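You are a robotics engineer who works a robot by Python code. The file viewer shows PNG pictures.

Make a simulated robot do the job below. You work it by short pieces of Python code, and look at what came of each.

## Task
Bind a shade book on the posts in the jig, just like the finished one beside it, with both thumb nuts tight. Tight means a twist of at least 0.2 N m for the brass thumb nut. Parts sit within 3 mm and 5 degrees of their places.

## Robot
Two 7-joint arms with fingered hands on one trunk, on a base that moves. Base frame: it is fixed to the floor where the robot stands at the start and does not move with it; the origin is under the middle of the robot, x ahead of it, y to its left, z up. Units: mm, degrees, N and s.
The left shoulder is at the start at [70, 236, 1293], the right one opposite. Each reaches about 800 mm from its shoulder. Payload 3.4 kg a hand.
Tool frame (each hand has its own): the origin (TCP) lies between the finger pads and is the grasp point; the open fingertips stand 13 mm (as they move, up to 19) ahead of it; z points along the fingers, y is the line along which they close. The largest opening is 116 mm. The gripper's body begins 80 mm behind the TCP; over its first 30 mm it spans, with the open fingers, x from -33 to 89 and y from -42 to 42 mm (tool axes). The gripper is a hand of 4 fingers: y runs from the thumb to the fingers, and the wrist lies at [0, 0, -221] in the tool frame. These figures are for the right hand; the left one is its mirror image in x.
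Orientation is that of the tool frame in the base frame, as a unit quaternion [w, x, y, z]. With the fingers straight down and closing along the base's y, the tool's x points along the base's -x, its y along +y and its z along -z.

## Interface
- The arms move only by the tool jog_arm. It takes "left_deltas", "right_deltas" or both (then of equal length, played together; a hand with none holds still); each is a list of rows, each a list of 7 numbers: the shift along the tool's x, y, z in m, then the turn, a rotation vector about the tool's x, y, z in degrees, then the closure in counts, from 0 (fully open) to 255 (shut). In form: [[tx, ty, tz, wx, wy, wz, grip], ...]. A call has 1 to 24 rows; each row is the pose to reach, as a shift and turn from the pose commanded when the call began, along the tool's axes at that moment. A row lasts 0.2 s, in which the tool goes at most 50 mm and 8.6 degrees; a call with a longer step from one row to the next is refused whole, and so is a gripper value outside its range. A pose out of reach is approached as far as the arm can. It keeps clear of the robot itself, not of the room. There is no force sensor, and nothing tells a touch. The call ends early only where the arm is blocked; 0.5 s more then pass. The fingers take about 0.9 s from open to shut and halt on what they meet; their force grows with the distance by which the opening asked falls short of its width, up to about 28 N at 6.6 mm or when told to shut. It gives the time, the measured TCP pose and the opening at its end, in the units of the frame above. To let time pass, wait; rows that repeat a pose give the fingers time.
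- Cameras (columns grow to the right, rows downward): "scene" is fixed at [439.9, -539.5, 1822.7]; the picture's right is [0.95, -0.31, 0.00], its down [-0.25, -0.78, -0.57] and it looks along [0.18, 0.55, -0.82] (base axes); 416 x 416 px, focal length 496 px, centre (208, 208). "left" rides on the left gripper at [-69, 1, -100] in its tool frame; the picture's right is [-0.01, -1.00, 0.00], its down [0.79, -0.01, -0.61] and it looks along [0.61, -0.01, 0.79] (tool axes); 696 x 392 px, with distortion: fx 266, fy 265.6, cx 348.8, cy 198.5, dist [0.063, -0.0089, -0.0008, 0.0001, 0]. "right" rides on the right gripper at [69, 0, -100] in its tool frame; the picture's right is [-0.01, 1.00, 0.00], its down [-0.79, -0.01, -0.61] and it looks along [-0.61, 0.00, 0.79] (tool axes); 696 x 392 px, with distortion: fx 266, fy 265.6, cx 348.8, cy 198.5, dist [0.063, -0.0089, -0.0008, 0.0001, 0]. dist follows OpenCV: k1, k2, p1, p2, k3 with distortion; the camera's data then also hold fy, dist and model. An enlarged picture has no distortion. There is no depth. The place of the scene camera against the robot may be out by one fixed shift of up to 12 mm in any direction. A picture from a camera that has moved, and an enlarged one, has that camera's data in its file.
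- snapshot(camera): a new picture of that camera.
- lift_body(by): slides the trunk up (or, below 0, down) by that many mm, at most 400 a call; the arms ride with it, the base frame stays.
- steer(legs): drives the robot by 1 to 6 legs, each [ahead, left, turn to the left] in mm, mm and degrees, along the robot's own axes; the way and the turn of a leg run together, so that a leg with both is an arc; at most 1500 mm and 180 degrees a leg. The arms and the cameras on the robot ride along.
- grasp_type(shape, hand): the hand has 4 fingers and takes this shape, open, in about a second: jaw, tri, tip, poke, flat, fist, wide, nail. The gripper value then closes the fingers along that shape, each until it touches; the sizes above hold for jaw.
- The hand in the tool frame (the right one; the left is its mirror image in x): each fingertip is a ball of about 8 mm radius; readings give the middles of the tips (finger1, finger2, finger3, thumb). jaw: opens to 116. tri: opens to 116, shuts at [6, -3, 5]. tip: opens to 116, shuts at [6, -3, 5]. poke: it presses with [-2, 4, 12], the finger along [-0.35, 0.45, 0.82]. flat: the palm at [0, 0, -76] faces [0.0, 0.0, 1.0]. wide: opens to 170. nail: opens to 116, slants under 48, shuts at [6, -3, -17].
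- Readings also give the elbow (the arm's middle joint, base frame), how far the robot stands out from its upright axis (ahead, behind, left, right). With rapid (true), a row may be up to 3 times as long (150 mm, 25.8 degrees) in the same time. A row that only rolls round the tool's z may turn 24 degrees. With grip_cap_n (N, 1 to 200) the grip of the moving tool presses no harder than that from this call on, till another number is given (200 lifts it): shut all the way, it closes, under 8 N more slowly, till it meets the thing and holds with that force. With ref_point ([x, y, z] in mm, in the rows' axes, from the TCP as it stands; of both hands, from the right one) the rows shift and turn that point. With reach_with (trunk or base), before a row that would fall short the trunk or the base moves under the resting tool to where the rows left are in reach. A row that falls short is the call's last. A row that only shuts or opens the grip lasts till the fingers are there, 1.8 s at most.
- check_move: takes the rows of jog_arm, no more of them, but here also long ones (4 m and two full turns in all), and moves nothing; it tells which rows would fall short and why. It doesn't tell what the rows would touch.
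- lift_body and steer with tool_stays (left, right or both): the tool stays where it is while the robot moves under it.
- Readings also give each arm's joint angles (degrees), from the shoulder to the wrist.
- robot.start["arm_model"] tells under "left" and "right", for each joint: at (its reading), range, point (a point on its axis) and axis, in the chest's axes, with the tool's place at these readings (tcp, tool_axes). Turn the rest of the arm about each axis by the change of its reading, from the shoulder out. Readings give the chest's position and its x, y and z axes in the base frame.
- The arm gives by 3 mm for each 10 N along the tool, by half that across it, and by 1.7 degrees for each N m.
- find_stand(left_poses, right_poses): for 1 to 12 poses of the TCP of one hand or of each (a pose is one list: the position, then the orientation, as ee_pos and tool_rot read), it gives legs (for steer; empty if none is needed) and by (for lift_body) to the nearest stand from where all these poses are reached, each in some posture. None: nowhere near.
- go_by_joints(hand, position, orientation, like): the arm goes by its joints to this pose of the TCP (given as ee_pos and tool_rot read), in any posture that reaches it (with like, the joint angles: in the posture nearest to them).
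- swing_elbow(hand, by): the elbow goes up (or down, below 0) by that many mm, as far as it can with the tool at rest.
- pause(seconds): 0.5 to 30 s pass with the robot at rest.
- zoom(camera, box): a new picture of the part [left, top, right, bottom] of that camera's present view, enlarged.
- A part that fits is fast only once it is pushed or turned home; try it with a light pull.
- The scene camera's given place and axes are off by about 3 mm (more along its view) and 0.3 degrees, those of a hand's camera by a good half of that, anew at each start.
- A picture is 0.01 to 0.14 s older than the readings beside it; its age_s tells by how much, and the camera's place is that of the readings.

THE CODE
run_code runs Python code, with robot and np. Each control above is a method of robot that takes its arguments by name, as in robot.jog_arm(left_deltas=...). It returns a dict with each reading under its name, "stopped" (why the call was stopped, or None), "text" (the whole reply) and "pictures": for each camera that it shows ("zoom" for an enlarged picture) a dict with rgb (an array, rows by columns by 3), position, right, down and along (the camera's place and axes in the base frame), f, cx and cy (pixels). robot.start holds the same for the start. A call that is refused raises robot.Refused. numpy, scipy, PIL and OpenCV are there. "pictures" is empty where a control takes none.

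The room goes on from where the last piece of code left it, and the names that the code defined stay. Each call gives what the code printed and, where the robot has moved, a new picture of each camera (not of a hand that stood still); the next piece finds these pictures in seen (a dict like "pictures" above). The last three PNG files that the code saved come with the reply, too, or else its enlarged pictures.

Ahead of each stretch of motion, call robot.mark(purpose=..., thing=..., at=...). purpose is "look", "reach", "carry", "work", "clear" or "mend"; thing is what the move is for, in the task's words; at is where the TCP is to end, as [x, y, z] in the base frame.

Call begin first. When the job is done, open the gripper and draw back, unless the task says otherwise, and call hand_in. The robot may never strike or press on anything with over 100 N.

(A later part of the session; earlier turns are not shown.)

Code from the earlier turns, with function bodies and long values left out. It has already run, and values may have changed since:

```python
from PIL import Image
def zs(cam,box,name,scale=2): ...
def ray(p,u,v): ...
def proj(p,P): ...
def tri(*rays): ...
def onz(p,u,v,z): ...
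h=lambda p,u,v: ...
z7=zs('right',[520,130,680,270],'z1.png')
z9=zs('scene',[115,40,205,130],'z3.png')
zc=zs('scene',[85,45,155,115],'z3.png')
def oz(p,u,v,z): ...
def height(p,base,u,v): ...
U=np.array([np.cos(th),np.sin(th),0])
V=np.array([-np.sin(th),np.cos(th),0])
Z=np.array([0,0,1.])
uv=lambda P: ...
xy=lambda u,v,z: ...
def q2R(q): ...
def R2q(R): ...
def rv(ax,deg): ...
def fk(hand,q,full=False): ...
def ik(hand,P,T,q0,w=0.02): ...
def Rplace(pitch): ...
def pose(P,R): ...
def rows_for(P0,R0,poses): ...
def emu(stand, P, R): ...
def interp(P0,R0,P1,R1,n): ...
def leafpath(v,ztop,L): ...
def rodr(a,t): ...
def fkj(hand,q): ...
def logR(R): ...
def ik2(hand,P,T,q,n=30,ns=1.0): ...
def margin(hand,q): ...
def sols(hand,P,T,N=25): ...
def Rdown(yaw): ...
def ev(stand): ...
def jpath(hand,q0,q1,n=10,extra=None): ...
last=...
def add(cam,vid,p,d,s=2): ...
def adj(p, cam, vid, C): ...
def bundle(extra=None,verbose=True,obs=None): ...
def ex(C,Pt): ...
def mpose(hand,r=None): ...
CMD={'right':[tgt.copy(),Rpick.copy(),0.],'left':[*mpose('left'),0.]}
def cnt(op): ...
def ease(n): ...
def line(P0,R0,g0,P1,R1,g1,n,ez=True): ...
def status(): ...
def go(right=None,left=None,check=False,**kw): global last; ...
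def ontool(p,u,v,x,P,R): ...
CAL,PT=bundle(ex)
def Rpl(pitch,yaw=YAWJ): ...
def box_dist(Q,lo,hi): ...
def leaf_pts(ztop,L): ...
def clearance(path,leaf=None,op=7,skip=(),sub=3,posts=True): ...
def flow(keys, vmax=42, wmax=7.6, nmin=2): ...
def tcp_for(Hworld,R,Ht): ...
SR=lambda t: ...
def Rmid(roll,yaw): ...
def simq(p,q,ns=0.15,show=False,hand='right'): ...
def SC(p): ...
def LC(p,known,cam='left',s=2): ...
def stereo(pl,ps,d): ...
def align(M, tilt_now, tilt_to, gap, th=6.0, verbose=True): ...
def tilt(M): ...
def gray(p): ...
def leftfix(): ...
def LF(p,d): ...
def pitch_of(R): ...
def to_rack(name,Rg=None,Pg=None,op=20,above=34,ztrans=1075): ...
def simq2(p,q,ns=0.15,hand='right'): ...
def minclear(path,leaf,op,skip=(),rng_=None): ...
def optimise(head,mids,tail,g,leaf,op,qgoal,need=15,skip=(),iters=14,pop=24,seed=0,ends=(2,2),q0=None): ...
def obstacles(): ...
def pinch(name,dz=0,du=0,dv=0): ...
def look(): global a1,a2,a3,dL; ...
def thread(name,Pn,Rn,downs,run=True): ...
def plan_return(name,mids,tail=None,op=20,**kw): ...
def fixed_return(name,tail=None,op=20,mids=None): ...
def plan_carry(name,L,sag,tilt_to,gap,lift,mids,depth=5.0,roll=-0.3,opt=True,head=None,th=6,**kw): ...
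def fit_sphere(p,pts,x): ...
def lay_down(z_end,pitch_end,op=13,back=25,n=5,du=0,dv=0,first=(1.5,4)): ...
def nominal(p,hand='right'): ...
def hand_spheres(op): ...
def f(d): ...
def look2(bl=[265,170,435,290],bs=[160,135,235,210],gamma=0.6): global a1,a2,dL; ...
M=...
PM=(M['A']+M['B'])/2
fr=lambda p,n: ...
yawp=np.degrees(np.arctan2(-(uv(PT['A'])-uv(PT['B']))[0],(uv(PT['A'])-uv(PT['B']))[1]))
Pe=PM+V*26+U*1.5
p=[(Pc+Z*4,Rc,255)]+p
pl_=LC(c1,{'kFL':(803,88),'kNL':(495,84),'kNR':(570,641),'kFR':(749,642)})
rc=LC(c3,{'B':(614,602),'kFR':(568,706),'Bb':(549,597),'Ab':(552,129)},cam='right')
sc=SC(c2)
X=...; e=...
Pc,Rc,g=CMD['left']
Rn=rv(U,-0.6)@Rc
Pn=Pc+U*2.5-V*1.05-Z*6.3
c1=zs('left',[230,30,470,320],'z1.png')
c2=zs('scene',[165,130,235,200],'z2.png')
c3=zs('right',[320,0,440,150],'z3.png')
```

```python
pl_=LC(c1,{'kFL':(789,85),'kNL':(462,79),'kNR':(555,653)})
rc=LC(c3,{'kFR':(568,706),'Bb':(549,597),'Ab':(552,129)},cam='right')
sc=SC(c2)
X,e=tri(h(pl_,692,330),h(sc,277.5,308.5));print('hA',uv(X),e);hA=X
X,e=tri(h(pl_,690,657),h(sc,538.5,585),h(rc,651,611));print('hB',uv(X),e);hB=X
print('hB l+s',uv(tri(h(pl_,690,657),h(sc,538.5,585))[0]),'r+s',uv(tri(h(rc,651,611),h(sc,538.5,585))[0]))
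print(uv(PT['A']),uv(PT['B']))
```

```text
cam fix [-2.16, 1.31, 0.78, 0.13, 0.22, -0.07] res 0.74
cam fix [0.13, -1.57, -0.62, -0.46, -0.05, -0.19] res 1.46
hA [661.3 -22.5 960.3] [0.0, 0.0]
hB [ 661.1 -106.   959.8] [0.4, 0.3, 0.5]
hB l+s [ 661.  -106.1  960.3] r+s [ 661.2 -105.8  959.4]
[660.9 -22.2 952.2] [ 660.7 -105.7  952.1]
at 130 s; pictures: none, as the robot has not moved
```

```python
Pc,Rc,g=CMD['left']
p=[(Pc-U*0.35+V*0.3-Z*d,Rc,255) for d in (2,4.5,7.5,10.5)]
robot.mark(purpose='carry',thing='strip',at=p[-1][0].tolist())
go(left=p)
c2=zs('scene',[165,135,235,205],'z2.png')
c3=zs('right',[320,0,440,150],'z3.png')
```

```text
right uv [ 476.3  -62.8 1009.6] err [ 1.3 -0.8  1.6] rot err [0.13, 0.28, 0.3] open 115.8 q [4.4, 16.3, -89.8, 125.0, -58.6, -81.9, 66.2]
left uv [663.  -39.4 950.6] err [-1.5 -0.7  0.4] rot err [-0.23, -0.03, -0.11] open 22.3 q [63.8, 43.6, -79.5, 103.0, -109.9, 85.8, 76.5]
t 131.1 stopped None chest [190.6, 15.8, 1292.3]
z2.png (416, 416, 3) {'f': 2948.8, 'cx': 255.5, 'cy': 433.8}
z3.png (390, 696, 3) {'f': 717.7, 'cx': 264.8, 'cy': 519.3}
at 131 s; pictures: scene, left, z2.png, z3.png
```

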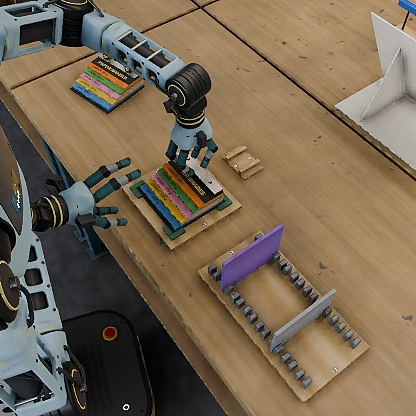

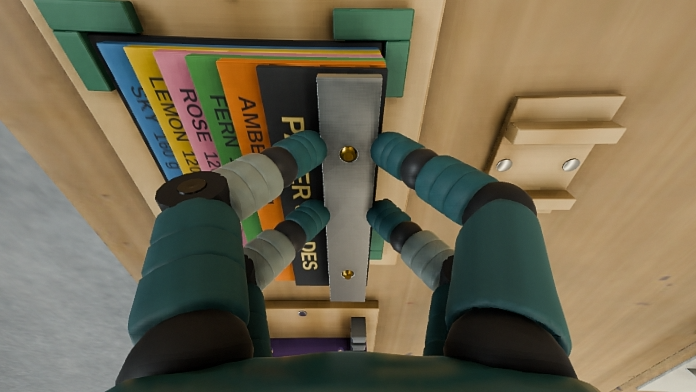

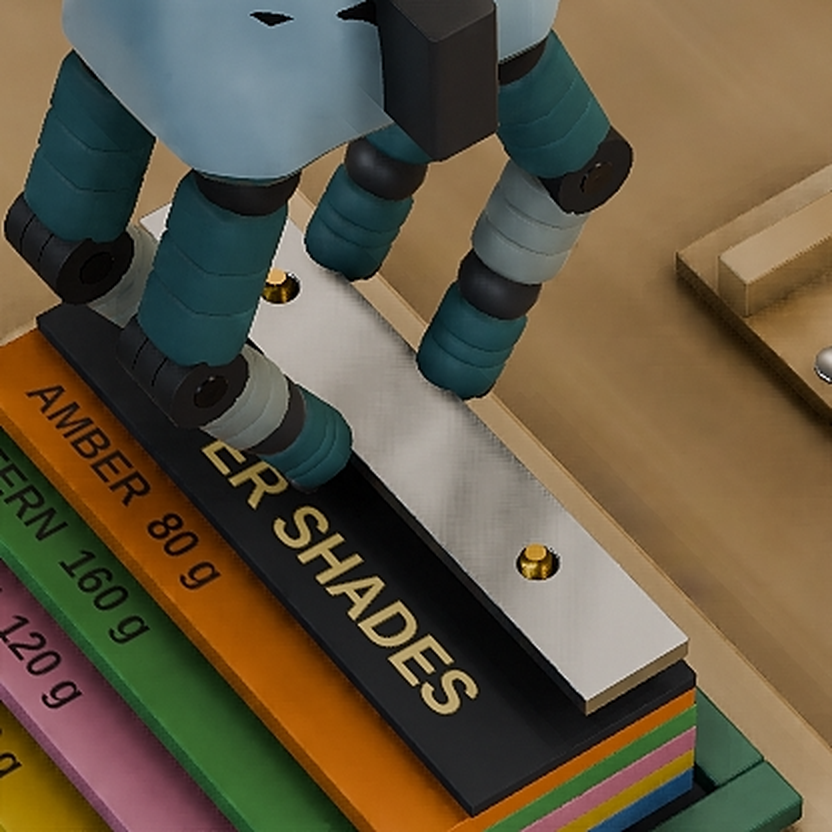

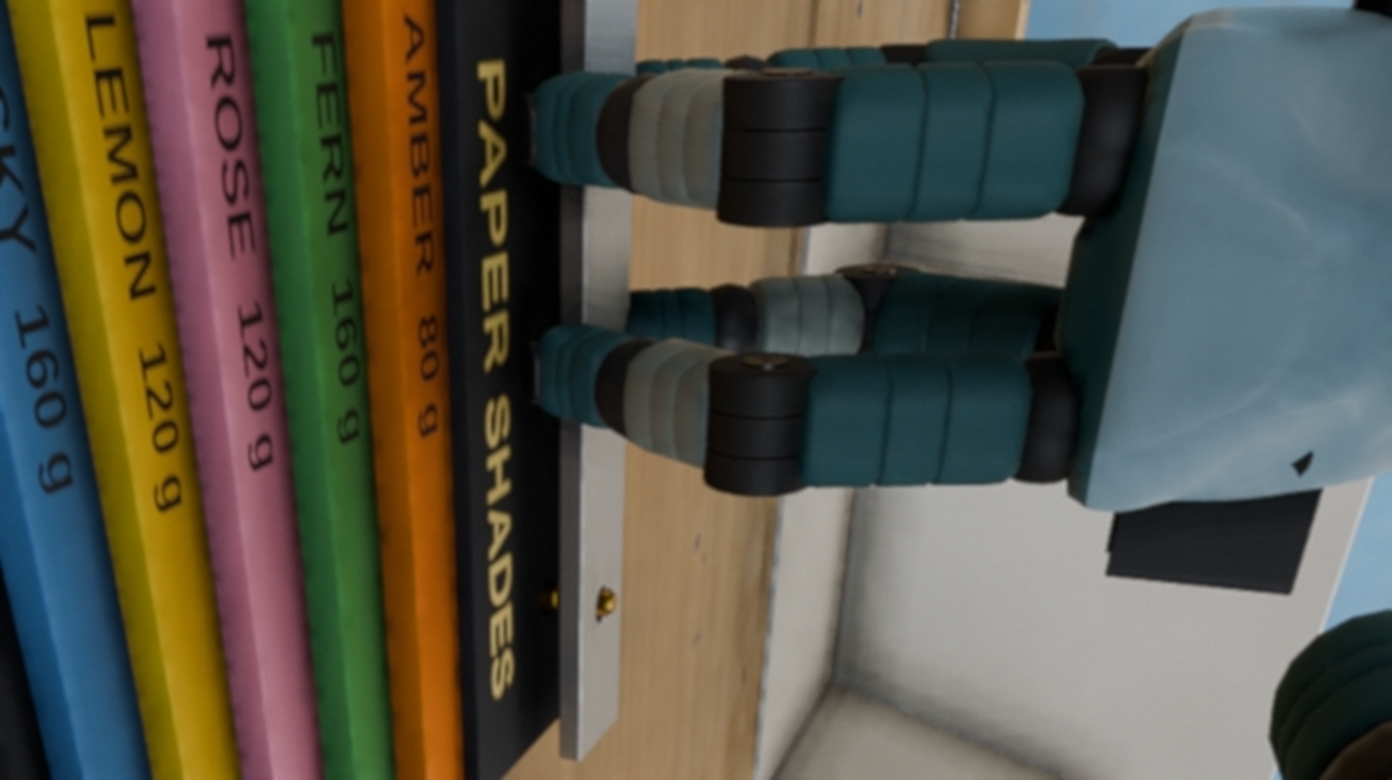

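```python
def zg_(cam,box,name,gamma=0.7,scale=2):
    p=robot.zoom(camera=cam,box=box)['pictures']['zoom']
    im=Image.fromarray((255*(p['rgb']/255.)**gamma).astype(np.uint8));im.resize((im.width*scale,im.height*scale),Image.LANCZOS).save(name);print(name,p['f'],p['cx'],p['cy']);return p
n1=zg_('scene',[152,60,222,130],'z1.png')
Image.fromarray(n1['rgb'][150:270,145:265]).resize((840,840),Image.BICUBIC).save('z1.png')
Image.fromarray((255*(zc['rgb'][30:190,220:380]/255.)**0.7).astype(np.uint8)).resize((960,960),Image.BICUBIC).save('z2.png')
Image.fromarray(z7['rgb'][330:390,620:696]).resize((760,600),Image.BICUBIC).save('z3.png')
```

```text
z1.png 2948.8 332.8 879.5
at 131 s; pictures: z1.png, z2.png, z3.png
```

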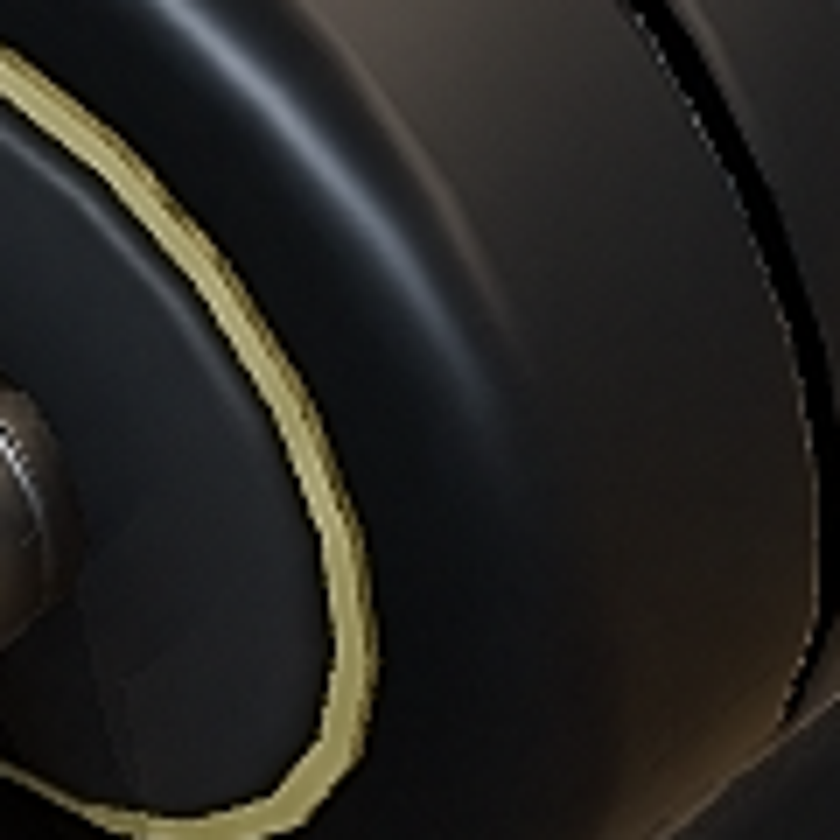

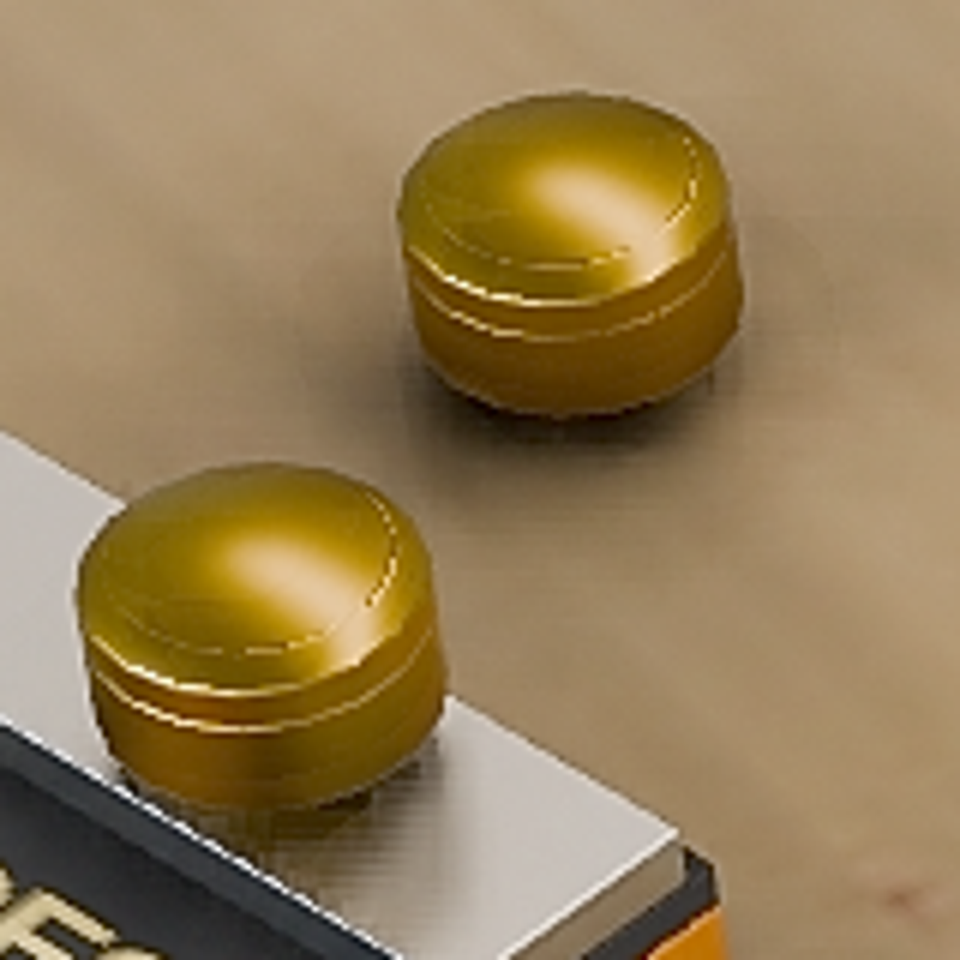

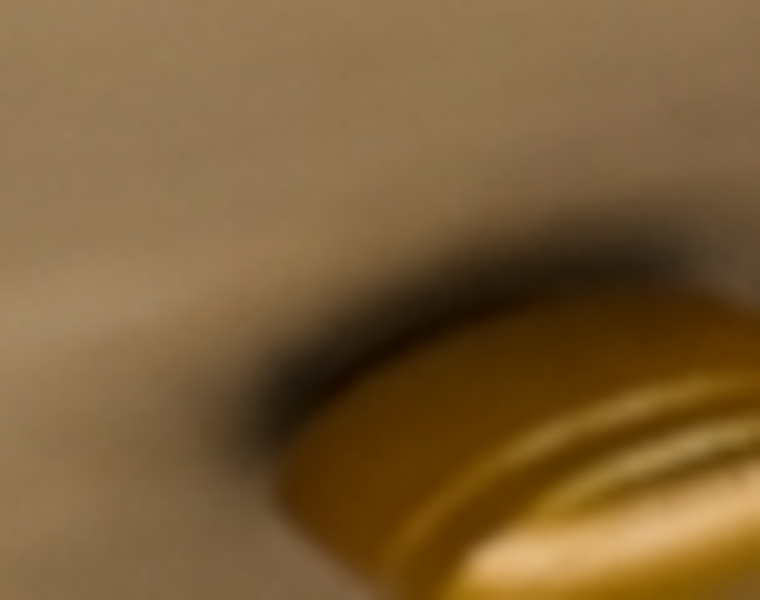

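```python
s_=SC(zc);f6=lambda u,v:((220+u/6),(30+v/6))
e1=oz(s_,594,392,929.3);e2=oz(s_,668,334,929.3);e3=oz(s_,151,129,929.3)
print('strip ends',uv(e1),uv(e2),uv(e3),np.linalg.norm(e1-e2),np.linalg.norm(e1-e3))
ax=(e1+e2)/2+(e3-e1)/np.linalg.norm(e3-e1)*30.4
def circ(p,c,r): return np.array([proj(p,c+r*np.array([np.cos(a),np.sin(a),0])) for a in np.linspace(0,2*np.pi,90)])
for z in (929.3,931,933,935,940,945,947,949):
    c=np.r_[ax[:2],z];q=(circ(s_,c,13.5)-(220,30))*6;print(z,'left',q[:,0].min().round(),'right',q[:,0].max().round(),'top',q[:,1].min().round(),'bottom',q[:,1].max().round())
for z in (896,899,902): print(z,uv(oz(SC(z9),662,494,z)),uv(oz(SC(z9),212,146,z)))
print('sample corners',uv(oz(s_,712,483,886)),uv(oz(s_,271,815,886)),uv(oz(s_,679,348,925)),uv(oz(s_,215,80,929)))
```

```text
strip ends [720.4 309.8 929.3] [744.3 316.5 929.3] [686.1 450.3 929.3] 24.779667921207253 144.6923774325212
929.3 left 107.0 right 464.0 top 624.0 bottom 859.0
931 left 104.0 right 461.0 top 606.0 bottom 841.0
933 left 100.0 right 458.0 top 585.0 bottom 820.0
935 left 96.0 right 455.0 top 563.0 bottom 798.0
940 left 87.0 right 447.0 top 510.0 bottom 745.0
945 left 78.0 right 438.0 top 456.0 bottom 691.0
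947 left 74.0 right 435.0 top 435.0 bottom 670.0
949 left 70.0 right 432.0 top 413.0 bottom 648.0
896 [816.6 209.1 896. ] [795.4 422.4 896. ]
899 [814.8 206.3 899. ] [793.6 418.9 899. ]
902 [812.9 203.5 902. ] [791.8 415.4 902. ]
sample corners [748.5 313.2 886. ] [611.4 279.5 886. ] [746.1 315.7 925. ] [707.2 457.5 929. ]
at 131 s; pictures: none, as the robot has not moved
```

```python
Pc,Rc,g=CMD['left']
robot.mark(purpose='clear',thing='strip',at=(Pc+Z*30).tolist())
go(left=[(Pc,Rc,cnt(33)),(Pc+Z*3,Rc,cnt(33)),(Pc+Z*14,Rc,cnt(36)),(Pc+Z*30,Rc,cnt(45))],grip_cap_n=200)
c2=zs('scene',[165,135,235,205],'z2.png')
N1=xy(815.3,207,893.5);N2=xy(794.1,419.8,893.5)
Rn=Rdown(165)
p=flow([tuple(CMD['left']),(xy(700,20,1000),Rdown(108),cnt(70)),(xy(790,170,985),Rdown(155),cnt(105)),(N1+Z*62,Rn,0)],vmax=42,wmax=7.8)
ok=go(left=p,check=True);simq(p,last['left_joint angles'],hand='left');
```

```text
right uv [ 476.2  -62.7 1009.5] err [ 1.2 -0.7  1.5] rot err [0.13, 0.28, 0.3] open 115.8 q [4.4, 16.3, -89.8, 124.9, -58.6, -81.9, 66.2]
left uv [663.3 -37.2 980.4] err [-1.2  1.5  0.2] rot err [-0.23, -0.03, -0.11] open 44.4 q [66.1, 44.7, -77.5, 105.5, -107.3, 89.2, 77.1]
t 133.1 stopped None chest [190.4, 15.8, 1292.3]
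z2.png (416, 416, 3) {'f': 2948.8, 'cx': 255.5, 'cy': 433.8}
every row is in reach
rows 11 err 0.0 margin 25 maxstep 7 end [ 64.7  59.9 -74.1  70.  -99.6  80.1 102.6]
at 133 s; pictures: scene, left, z2.png
```

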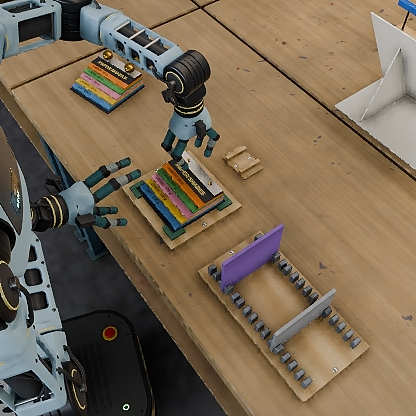

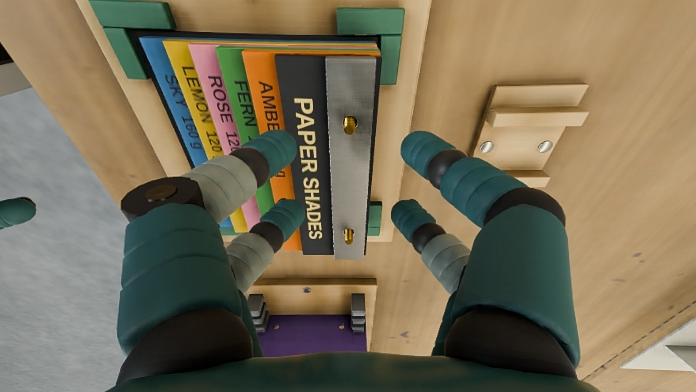

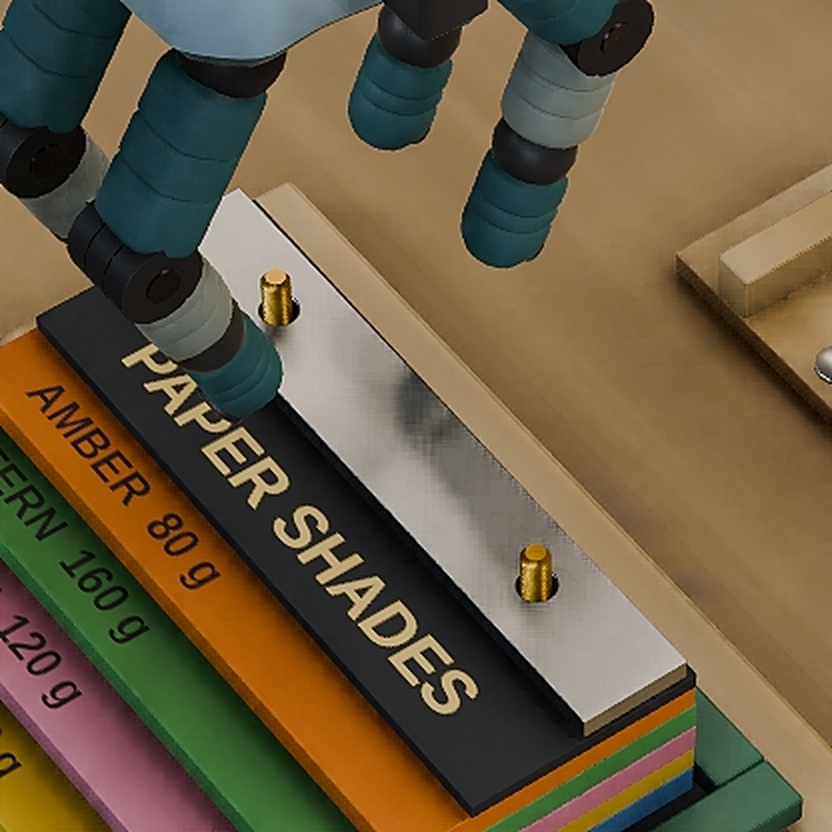

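```python
c1=zs('left',[230,30,470,290],'z1.png');c2s=c2
c3=zs('right',[320,0,440,150],'z3.png')
robot.mark(purpose='reach',thing='first thumb nut',at=(N1+Z*5).tolist())
go(left=p)
last=robot.grasp_type(shape='tri',hand='left');CMD['left'][2]=0.
status();print(last['left_fingertips'],last['left_shape'])
d1=zs('left',[220,40,480,280],'z2.png')
```

```text
z1.png (390, 696, 3) {'f': 405.0, 'cx': 346.2, 'cy': 250.8}
z3.png (390, 696, 3) {'f': 717.7, 'cx': 264.8, 'cy': 519.3}
right uv [ 476.1  -62.5 1009.6] err [ 1.1 -0.5  1.6] rot err [0.13, 0.28, 0.3] open 115.8 q [4.4, 16.5, -89.8, 125.1, -58.6, -81.9, 66.3]
left uv [813.1 207.1 956.2] err [-2.2  0.1  0.7] rot err [-0.25, -0.04, 0.15] open 115.8 q [61.2, 60.4, -68.2, 71.8, -101.9, 82.0, 103.1]
t 135.9 stopped None chest [190.4, 16.0, 1293.4]
right uv [ 476.3  -62.4 1009.5] err [ 1.3 -0.4  1.5] rot err [0.13, 0.28, 0.3] open 115.8 q [4.4, 16.4, -89.8, 125.0, -58.6, -81.9, 66.3]
left uv [813.4 207.2 956.1] err [-1.9  0.2  0.6] rot err [-0.18, -0.19, 0.15] open 115.8 q [61.2, 60.5, -68.3, 72.0, -102.0, 81.9, 103.2]
t 136.8 stopped None chest [190.5, 16.0, 1293.4]
[[-19.7, 65.8, 5.4], [19.6, 65.4, 5.4], [19.6, -66.0, 4.9], [-18.5, -65.6, 4.6]] tri
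z2.png (390, 696, 3) {'f': 438.0, 'cx': 346.0, 'cy': 255.7}
at 137 s; pictures: scene, left, z1.png, z3.png, z2.png
```

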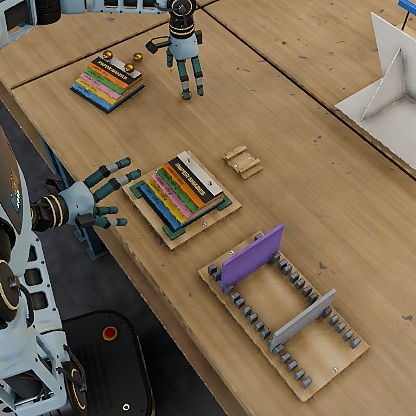

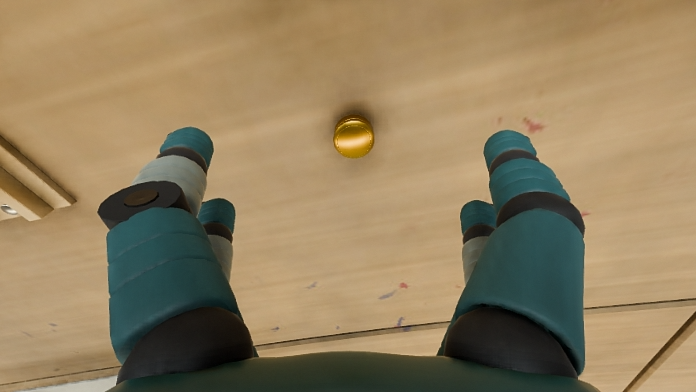

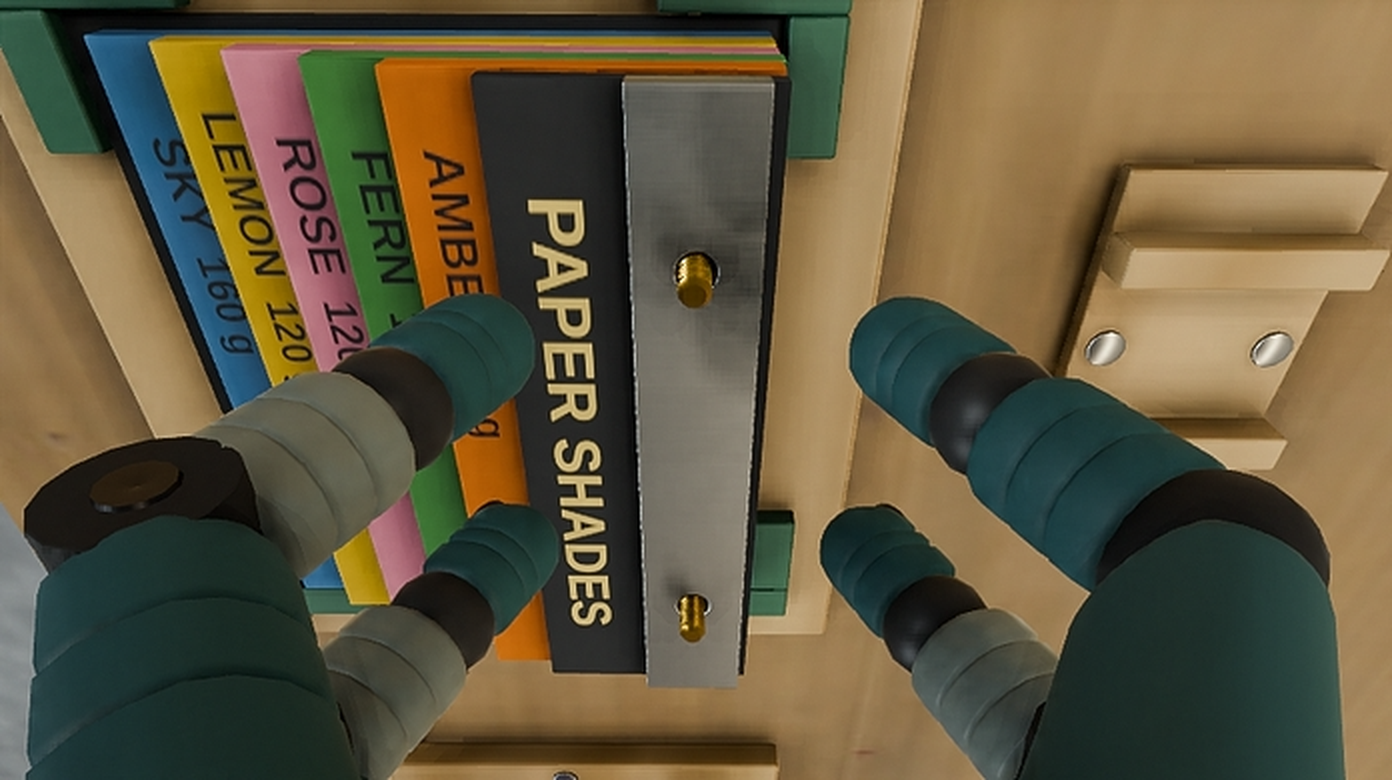

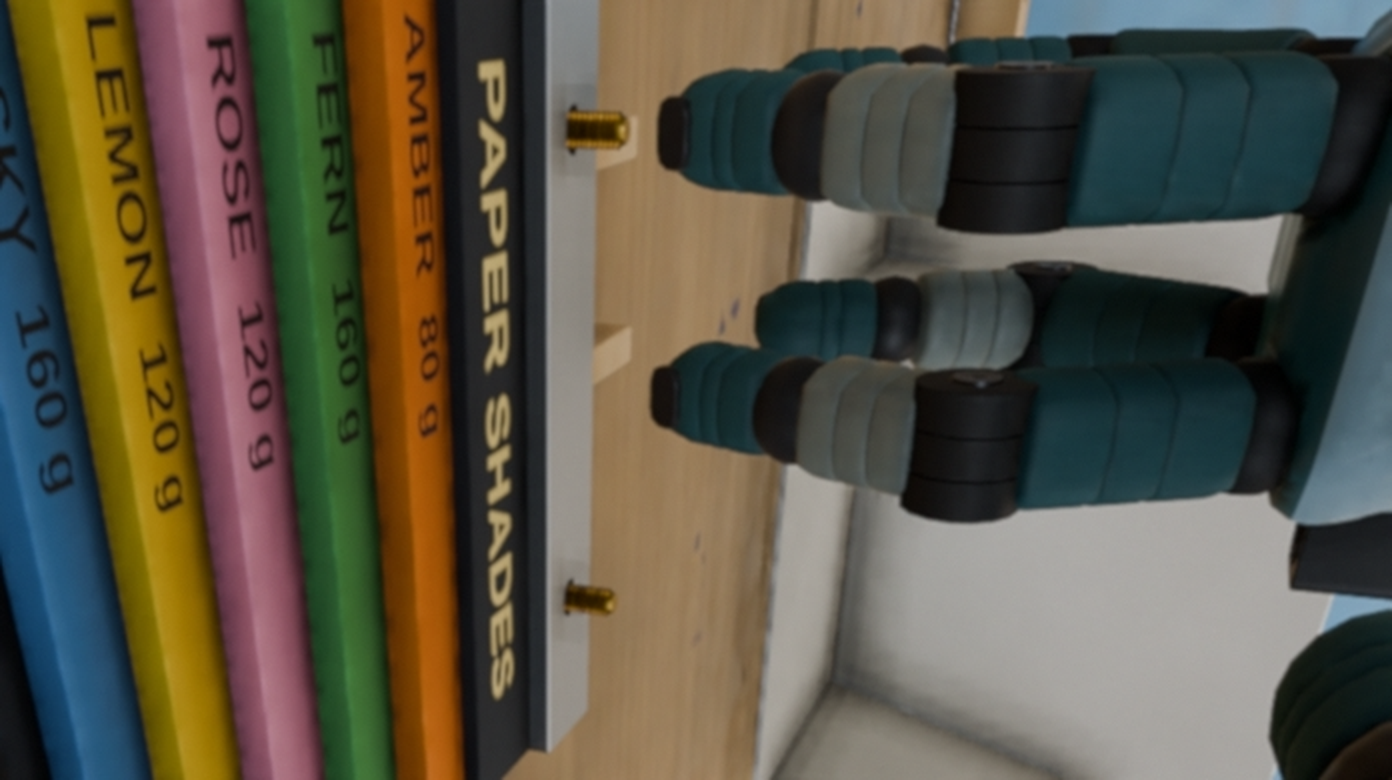

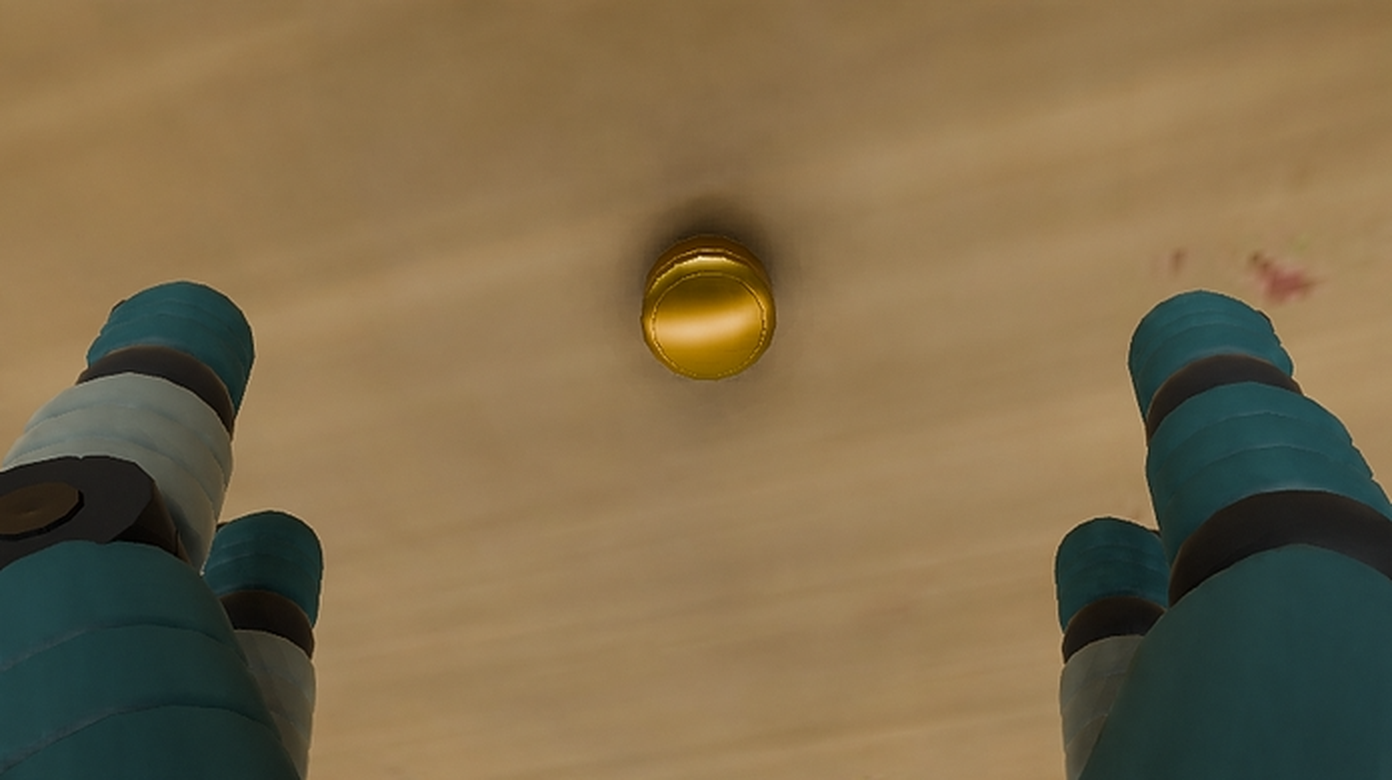

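```python
P,R=mpose('left');q_=nominal(d1,'left')
X=oz(q_,708.5,317,898.2);print('nut',uv(X),R.T@(X-P),'dia',np.linalg.norm(oz(q_,640,317,898.2)-oz(q_,777,317,898.2)))
print('stereo',*[uv(tri(h(q_,708.5,317),h(SC(z9),662,494))[0])])
Pc,Rc,g=CMD['left']
Pt=Pc+(X-P)-Rc@np.array([-6,-3,0]);Pt[2]=922
go(left=line(Pc,Rc,0,Pt,Rc,cnt(42),4));print(last['left_fingertips'])
d1=zs('left',[150,40,560,330],'z2.png')
d2=zs('scene',[152,50,222,120],'z3.png')
```

```text
nut [818.5 209.  898.2] [ 4.3 -3.2 57.9] dia 26.585139869320802
stereo [817.9 209.1 896.4]
right uv [ 476.2  -62.4 1009.6] err [ 1.2 -0.4  1.6] rot err [0.13, 0.28, 0.3] open 115.8 q [4.4, 16.4, -89.8, 125.0, -58.6, -81.9, 66.3]
left uv [825.5 204.2 922.5] err [-0.  -0.2  0.5] rot err [-0.25, -0.04, 0.15] open 44.9 q [59.8, 55.3, -69.1, 63.7, -103.0, 78.3, 100.2]
t 138.2 stopped None chest [190.5, 15.9, 1293.4]
[[-18.9, 30.6, 4.8], [19.4, 31.5, 4.3], [19.3, -31.5, 5.3], [-18.9, -30.6, 4.5]]
z2.png (390, 696, 3) {'f': 363.1, 'cx': 340.2, 'cy': 212.0}
z3.png (416, 416, 3) {'f': 2948.8, 'cx': 332.8, 'cy': 939.0}
at 138 s; pictures: scene, left, z2.png, z3.png
```

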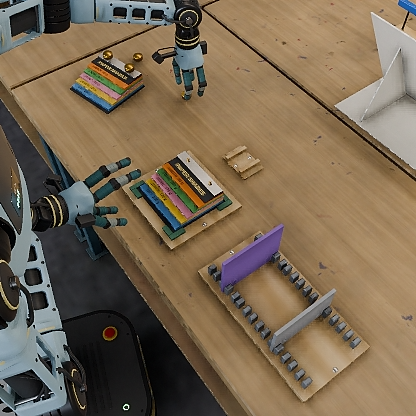

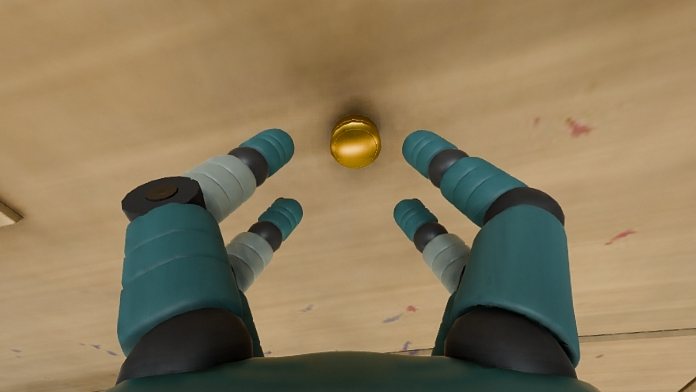

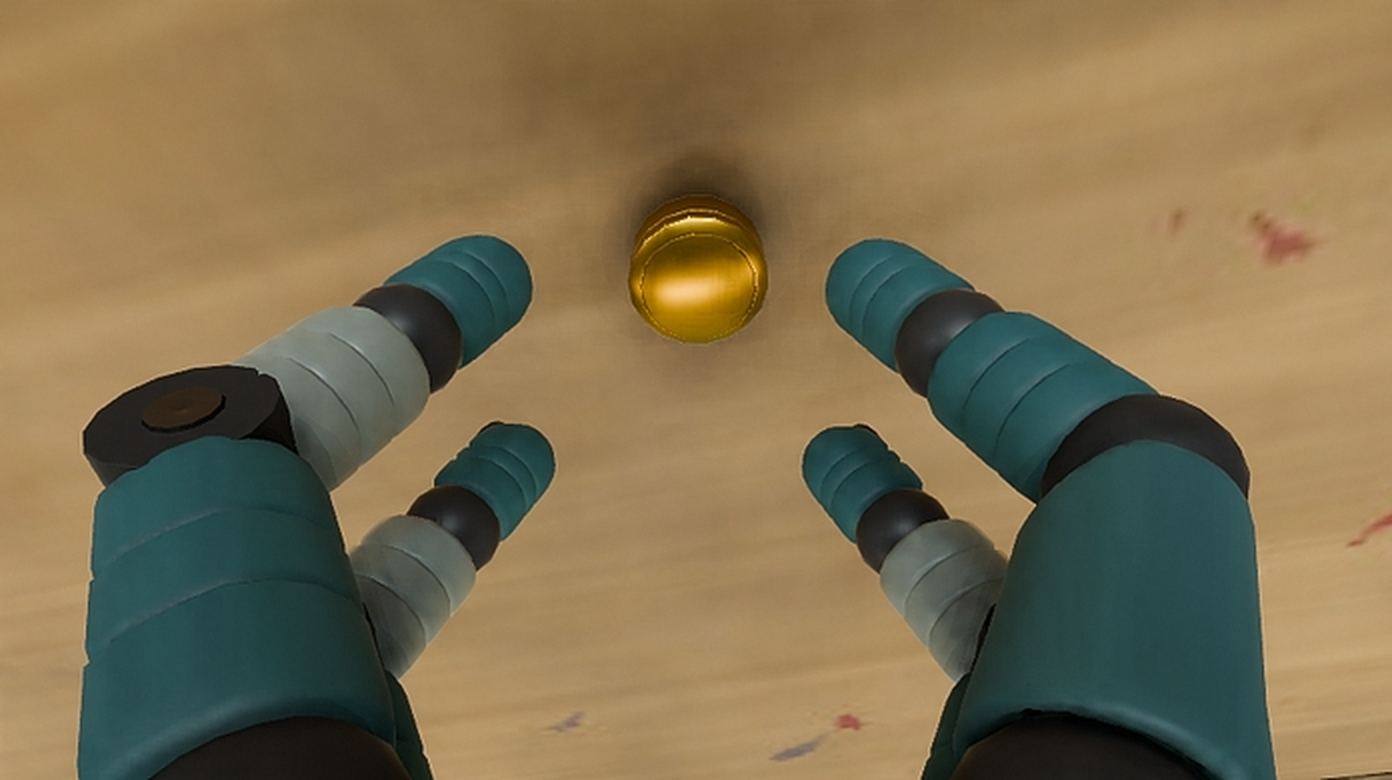

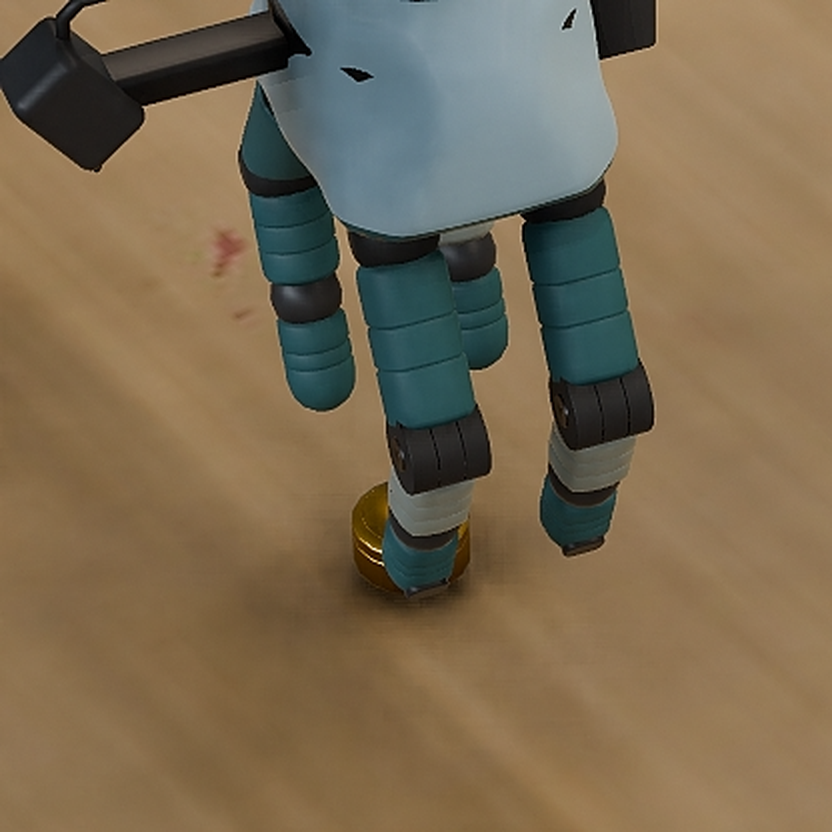

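```python
s=robot.snapshot(camera='left')['pictures']['left']
Image.fromarray(s['rgb']).resize((1392,784),Image.LANCZOS).save('l.png')
p1=zs('scene',[0,0,416,416],'s.png')
print(robot.start['text'] if 'text' in robot.start else robot.start.keys())
```

```text
s.png (416, 416, 3) {'f': 496.2, 'cx': 208.0, 'cy': 208.0}
t: 0.0
left_ee_pos: [381.6, 155.1, 1155.9]
left_tool_rot: [0.001, 0.0, 1.0, 0.0]
left_opening: 115.8
left_shape: jaw
left_fingertips: [[-19.2, 65.9, 5.3], [19.1, 65.8, 4.7], [19.3, -65.1, 5.5], [-19.0, -66.1, 5.0]]
left_joint angles: [83.2, 48.5, -66.0, 122.4, -83.7, 108.3, -16.1]
left_elbow: [270.6, 426.4, 1278.3]
right_ee_pos: [368.1, -183.3, 1114.0]
right_tool_rot: [-0.001, 0.0, 1.0, 0.0]
right_opening: 115.8
right_shape: jaw
right_fingertips: [[19.2, 65.8, 5.3], [-19.1, 65.8, 5.8], [-19.1, -65.6, 4.6], [19.1, -66.2, 5.1]]
right_joint angles: [-28.6, 141.0, 32.8, 128.7, -57.2, 59.5, 146.9]
right_elbow: [197.3, -396.5, 1473.9]
trunk travel left (down, up): [-800.0, 140.0]
robot x, y, heading: [-2.8, 0.5, -0.4]
stands out: [476.0, 263.0, 494.0, 470.0]
chest position: [3.8, -0.2, 1293.0]
chest axes: [[1.0, 0.0, -0.0024], [0.0, 1.0, 0.0], [0.0024, 0.0, 1.0]]
at 138 s; pictures: l.png, s.png
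```

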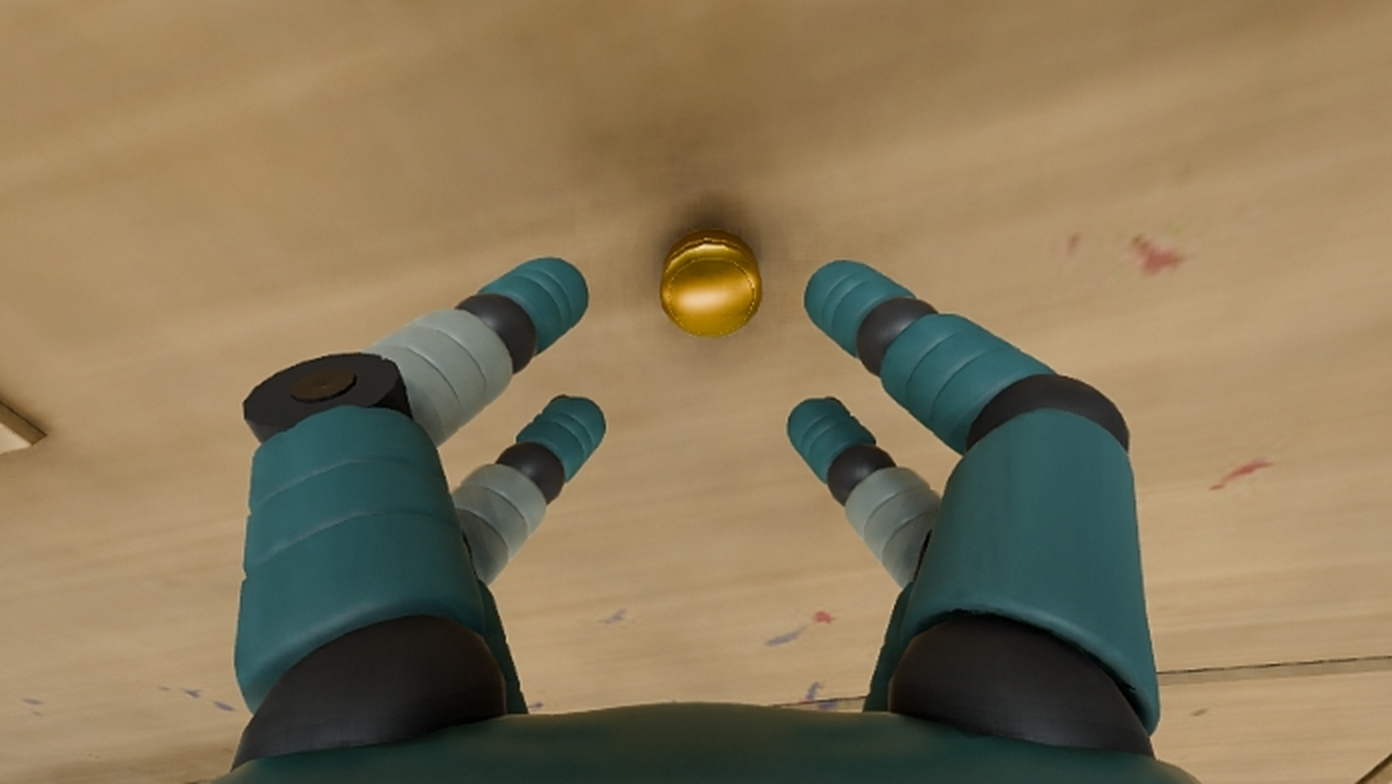

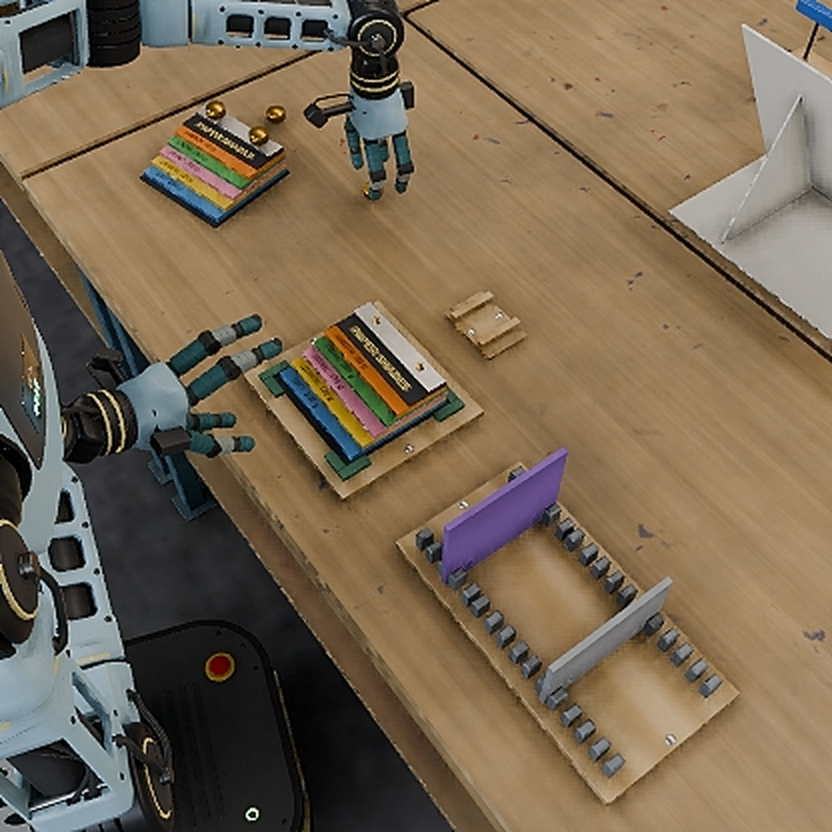

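```python
pl=zs('left',[268,80,448,260],'l2.png')
q=nominal(pl,'left')
P,R=mpose('left')
print(pl['rgb'].shape, uv(P))
im=Image.open('l2.png').convert('RGB')
from PIL import ImageDraw
def circ(q,C,r,ax=Z,n=48):
    a=np.cross(ax,[1,0.1,0]);a/=np.linalg.norm(a);b=np.cross(ax,a)
    return [tuple(2*proj(q,C+r*(np.cos(t)*a+np.sin(t)*b))+0.5) for t in np.linspace(0,2*np.pi,n)]
d=ImageDraw.Draw(im)
for t in last['left_fingertips']:
    C=P+R@np.array(t);ax=C-q['position'];ax/=np.linalg.norm(ax)
    d.line(circ(q,C,8.3,ax),fill=(255,0,0))
for z in (887.3,898.2):
    d.line(circ(q,np.array([N1[0],N1[1],z]),13.5),fill=(0,0,255))
im.save('l2o.png')
print(R.T@(N1-P))
```

```text
l2.png (390, 696, 3) {'f': 580.3, 'cx': 328.2, 'cy': 255.4}
(390, 696, 3) [825.5 204.2 922.5]
[-10.6  -0.2  29. ]
at 138 s; pictures: l2.png, l2o.png
```

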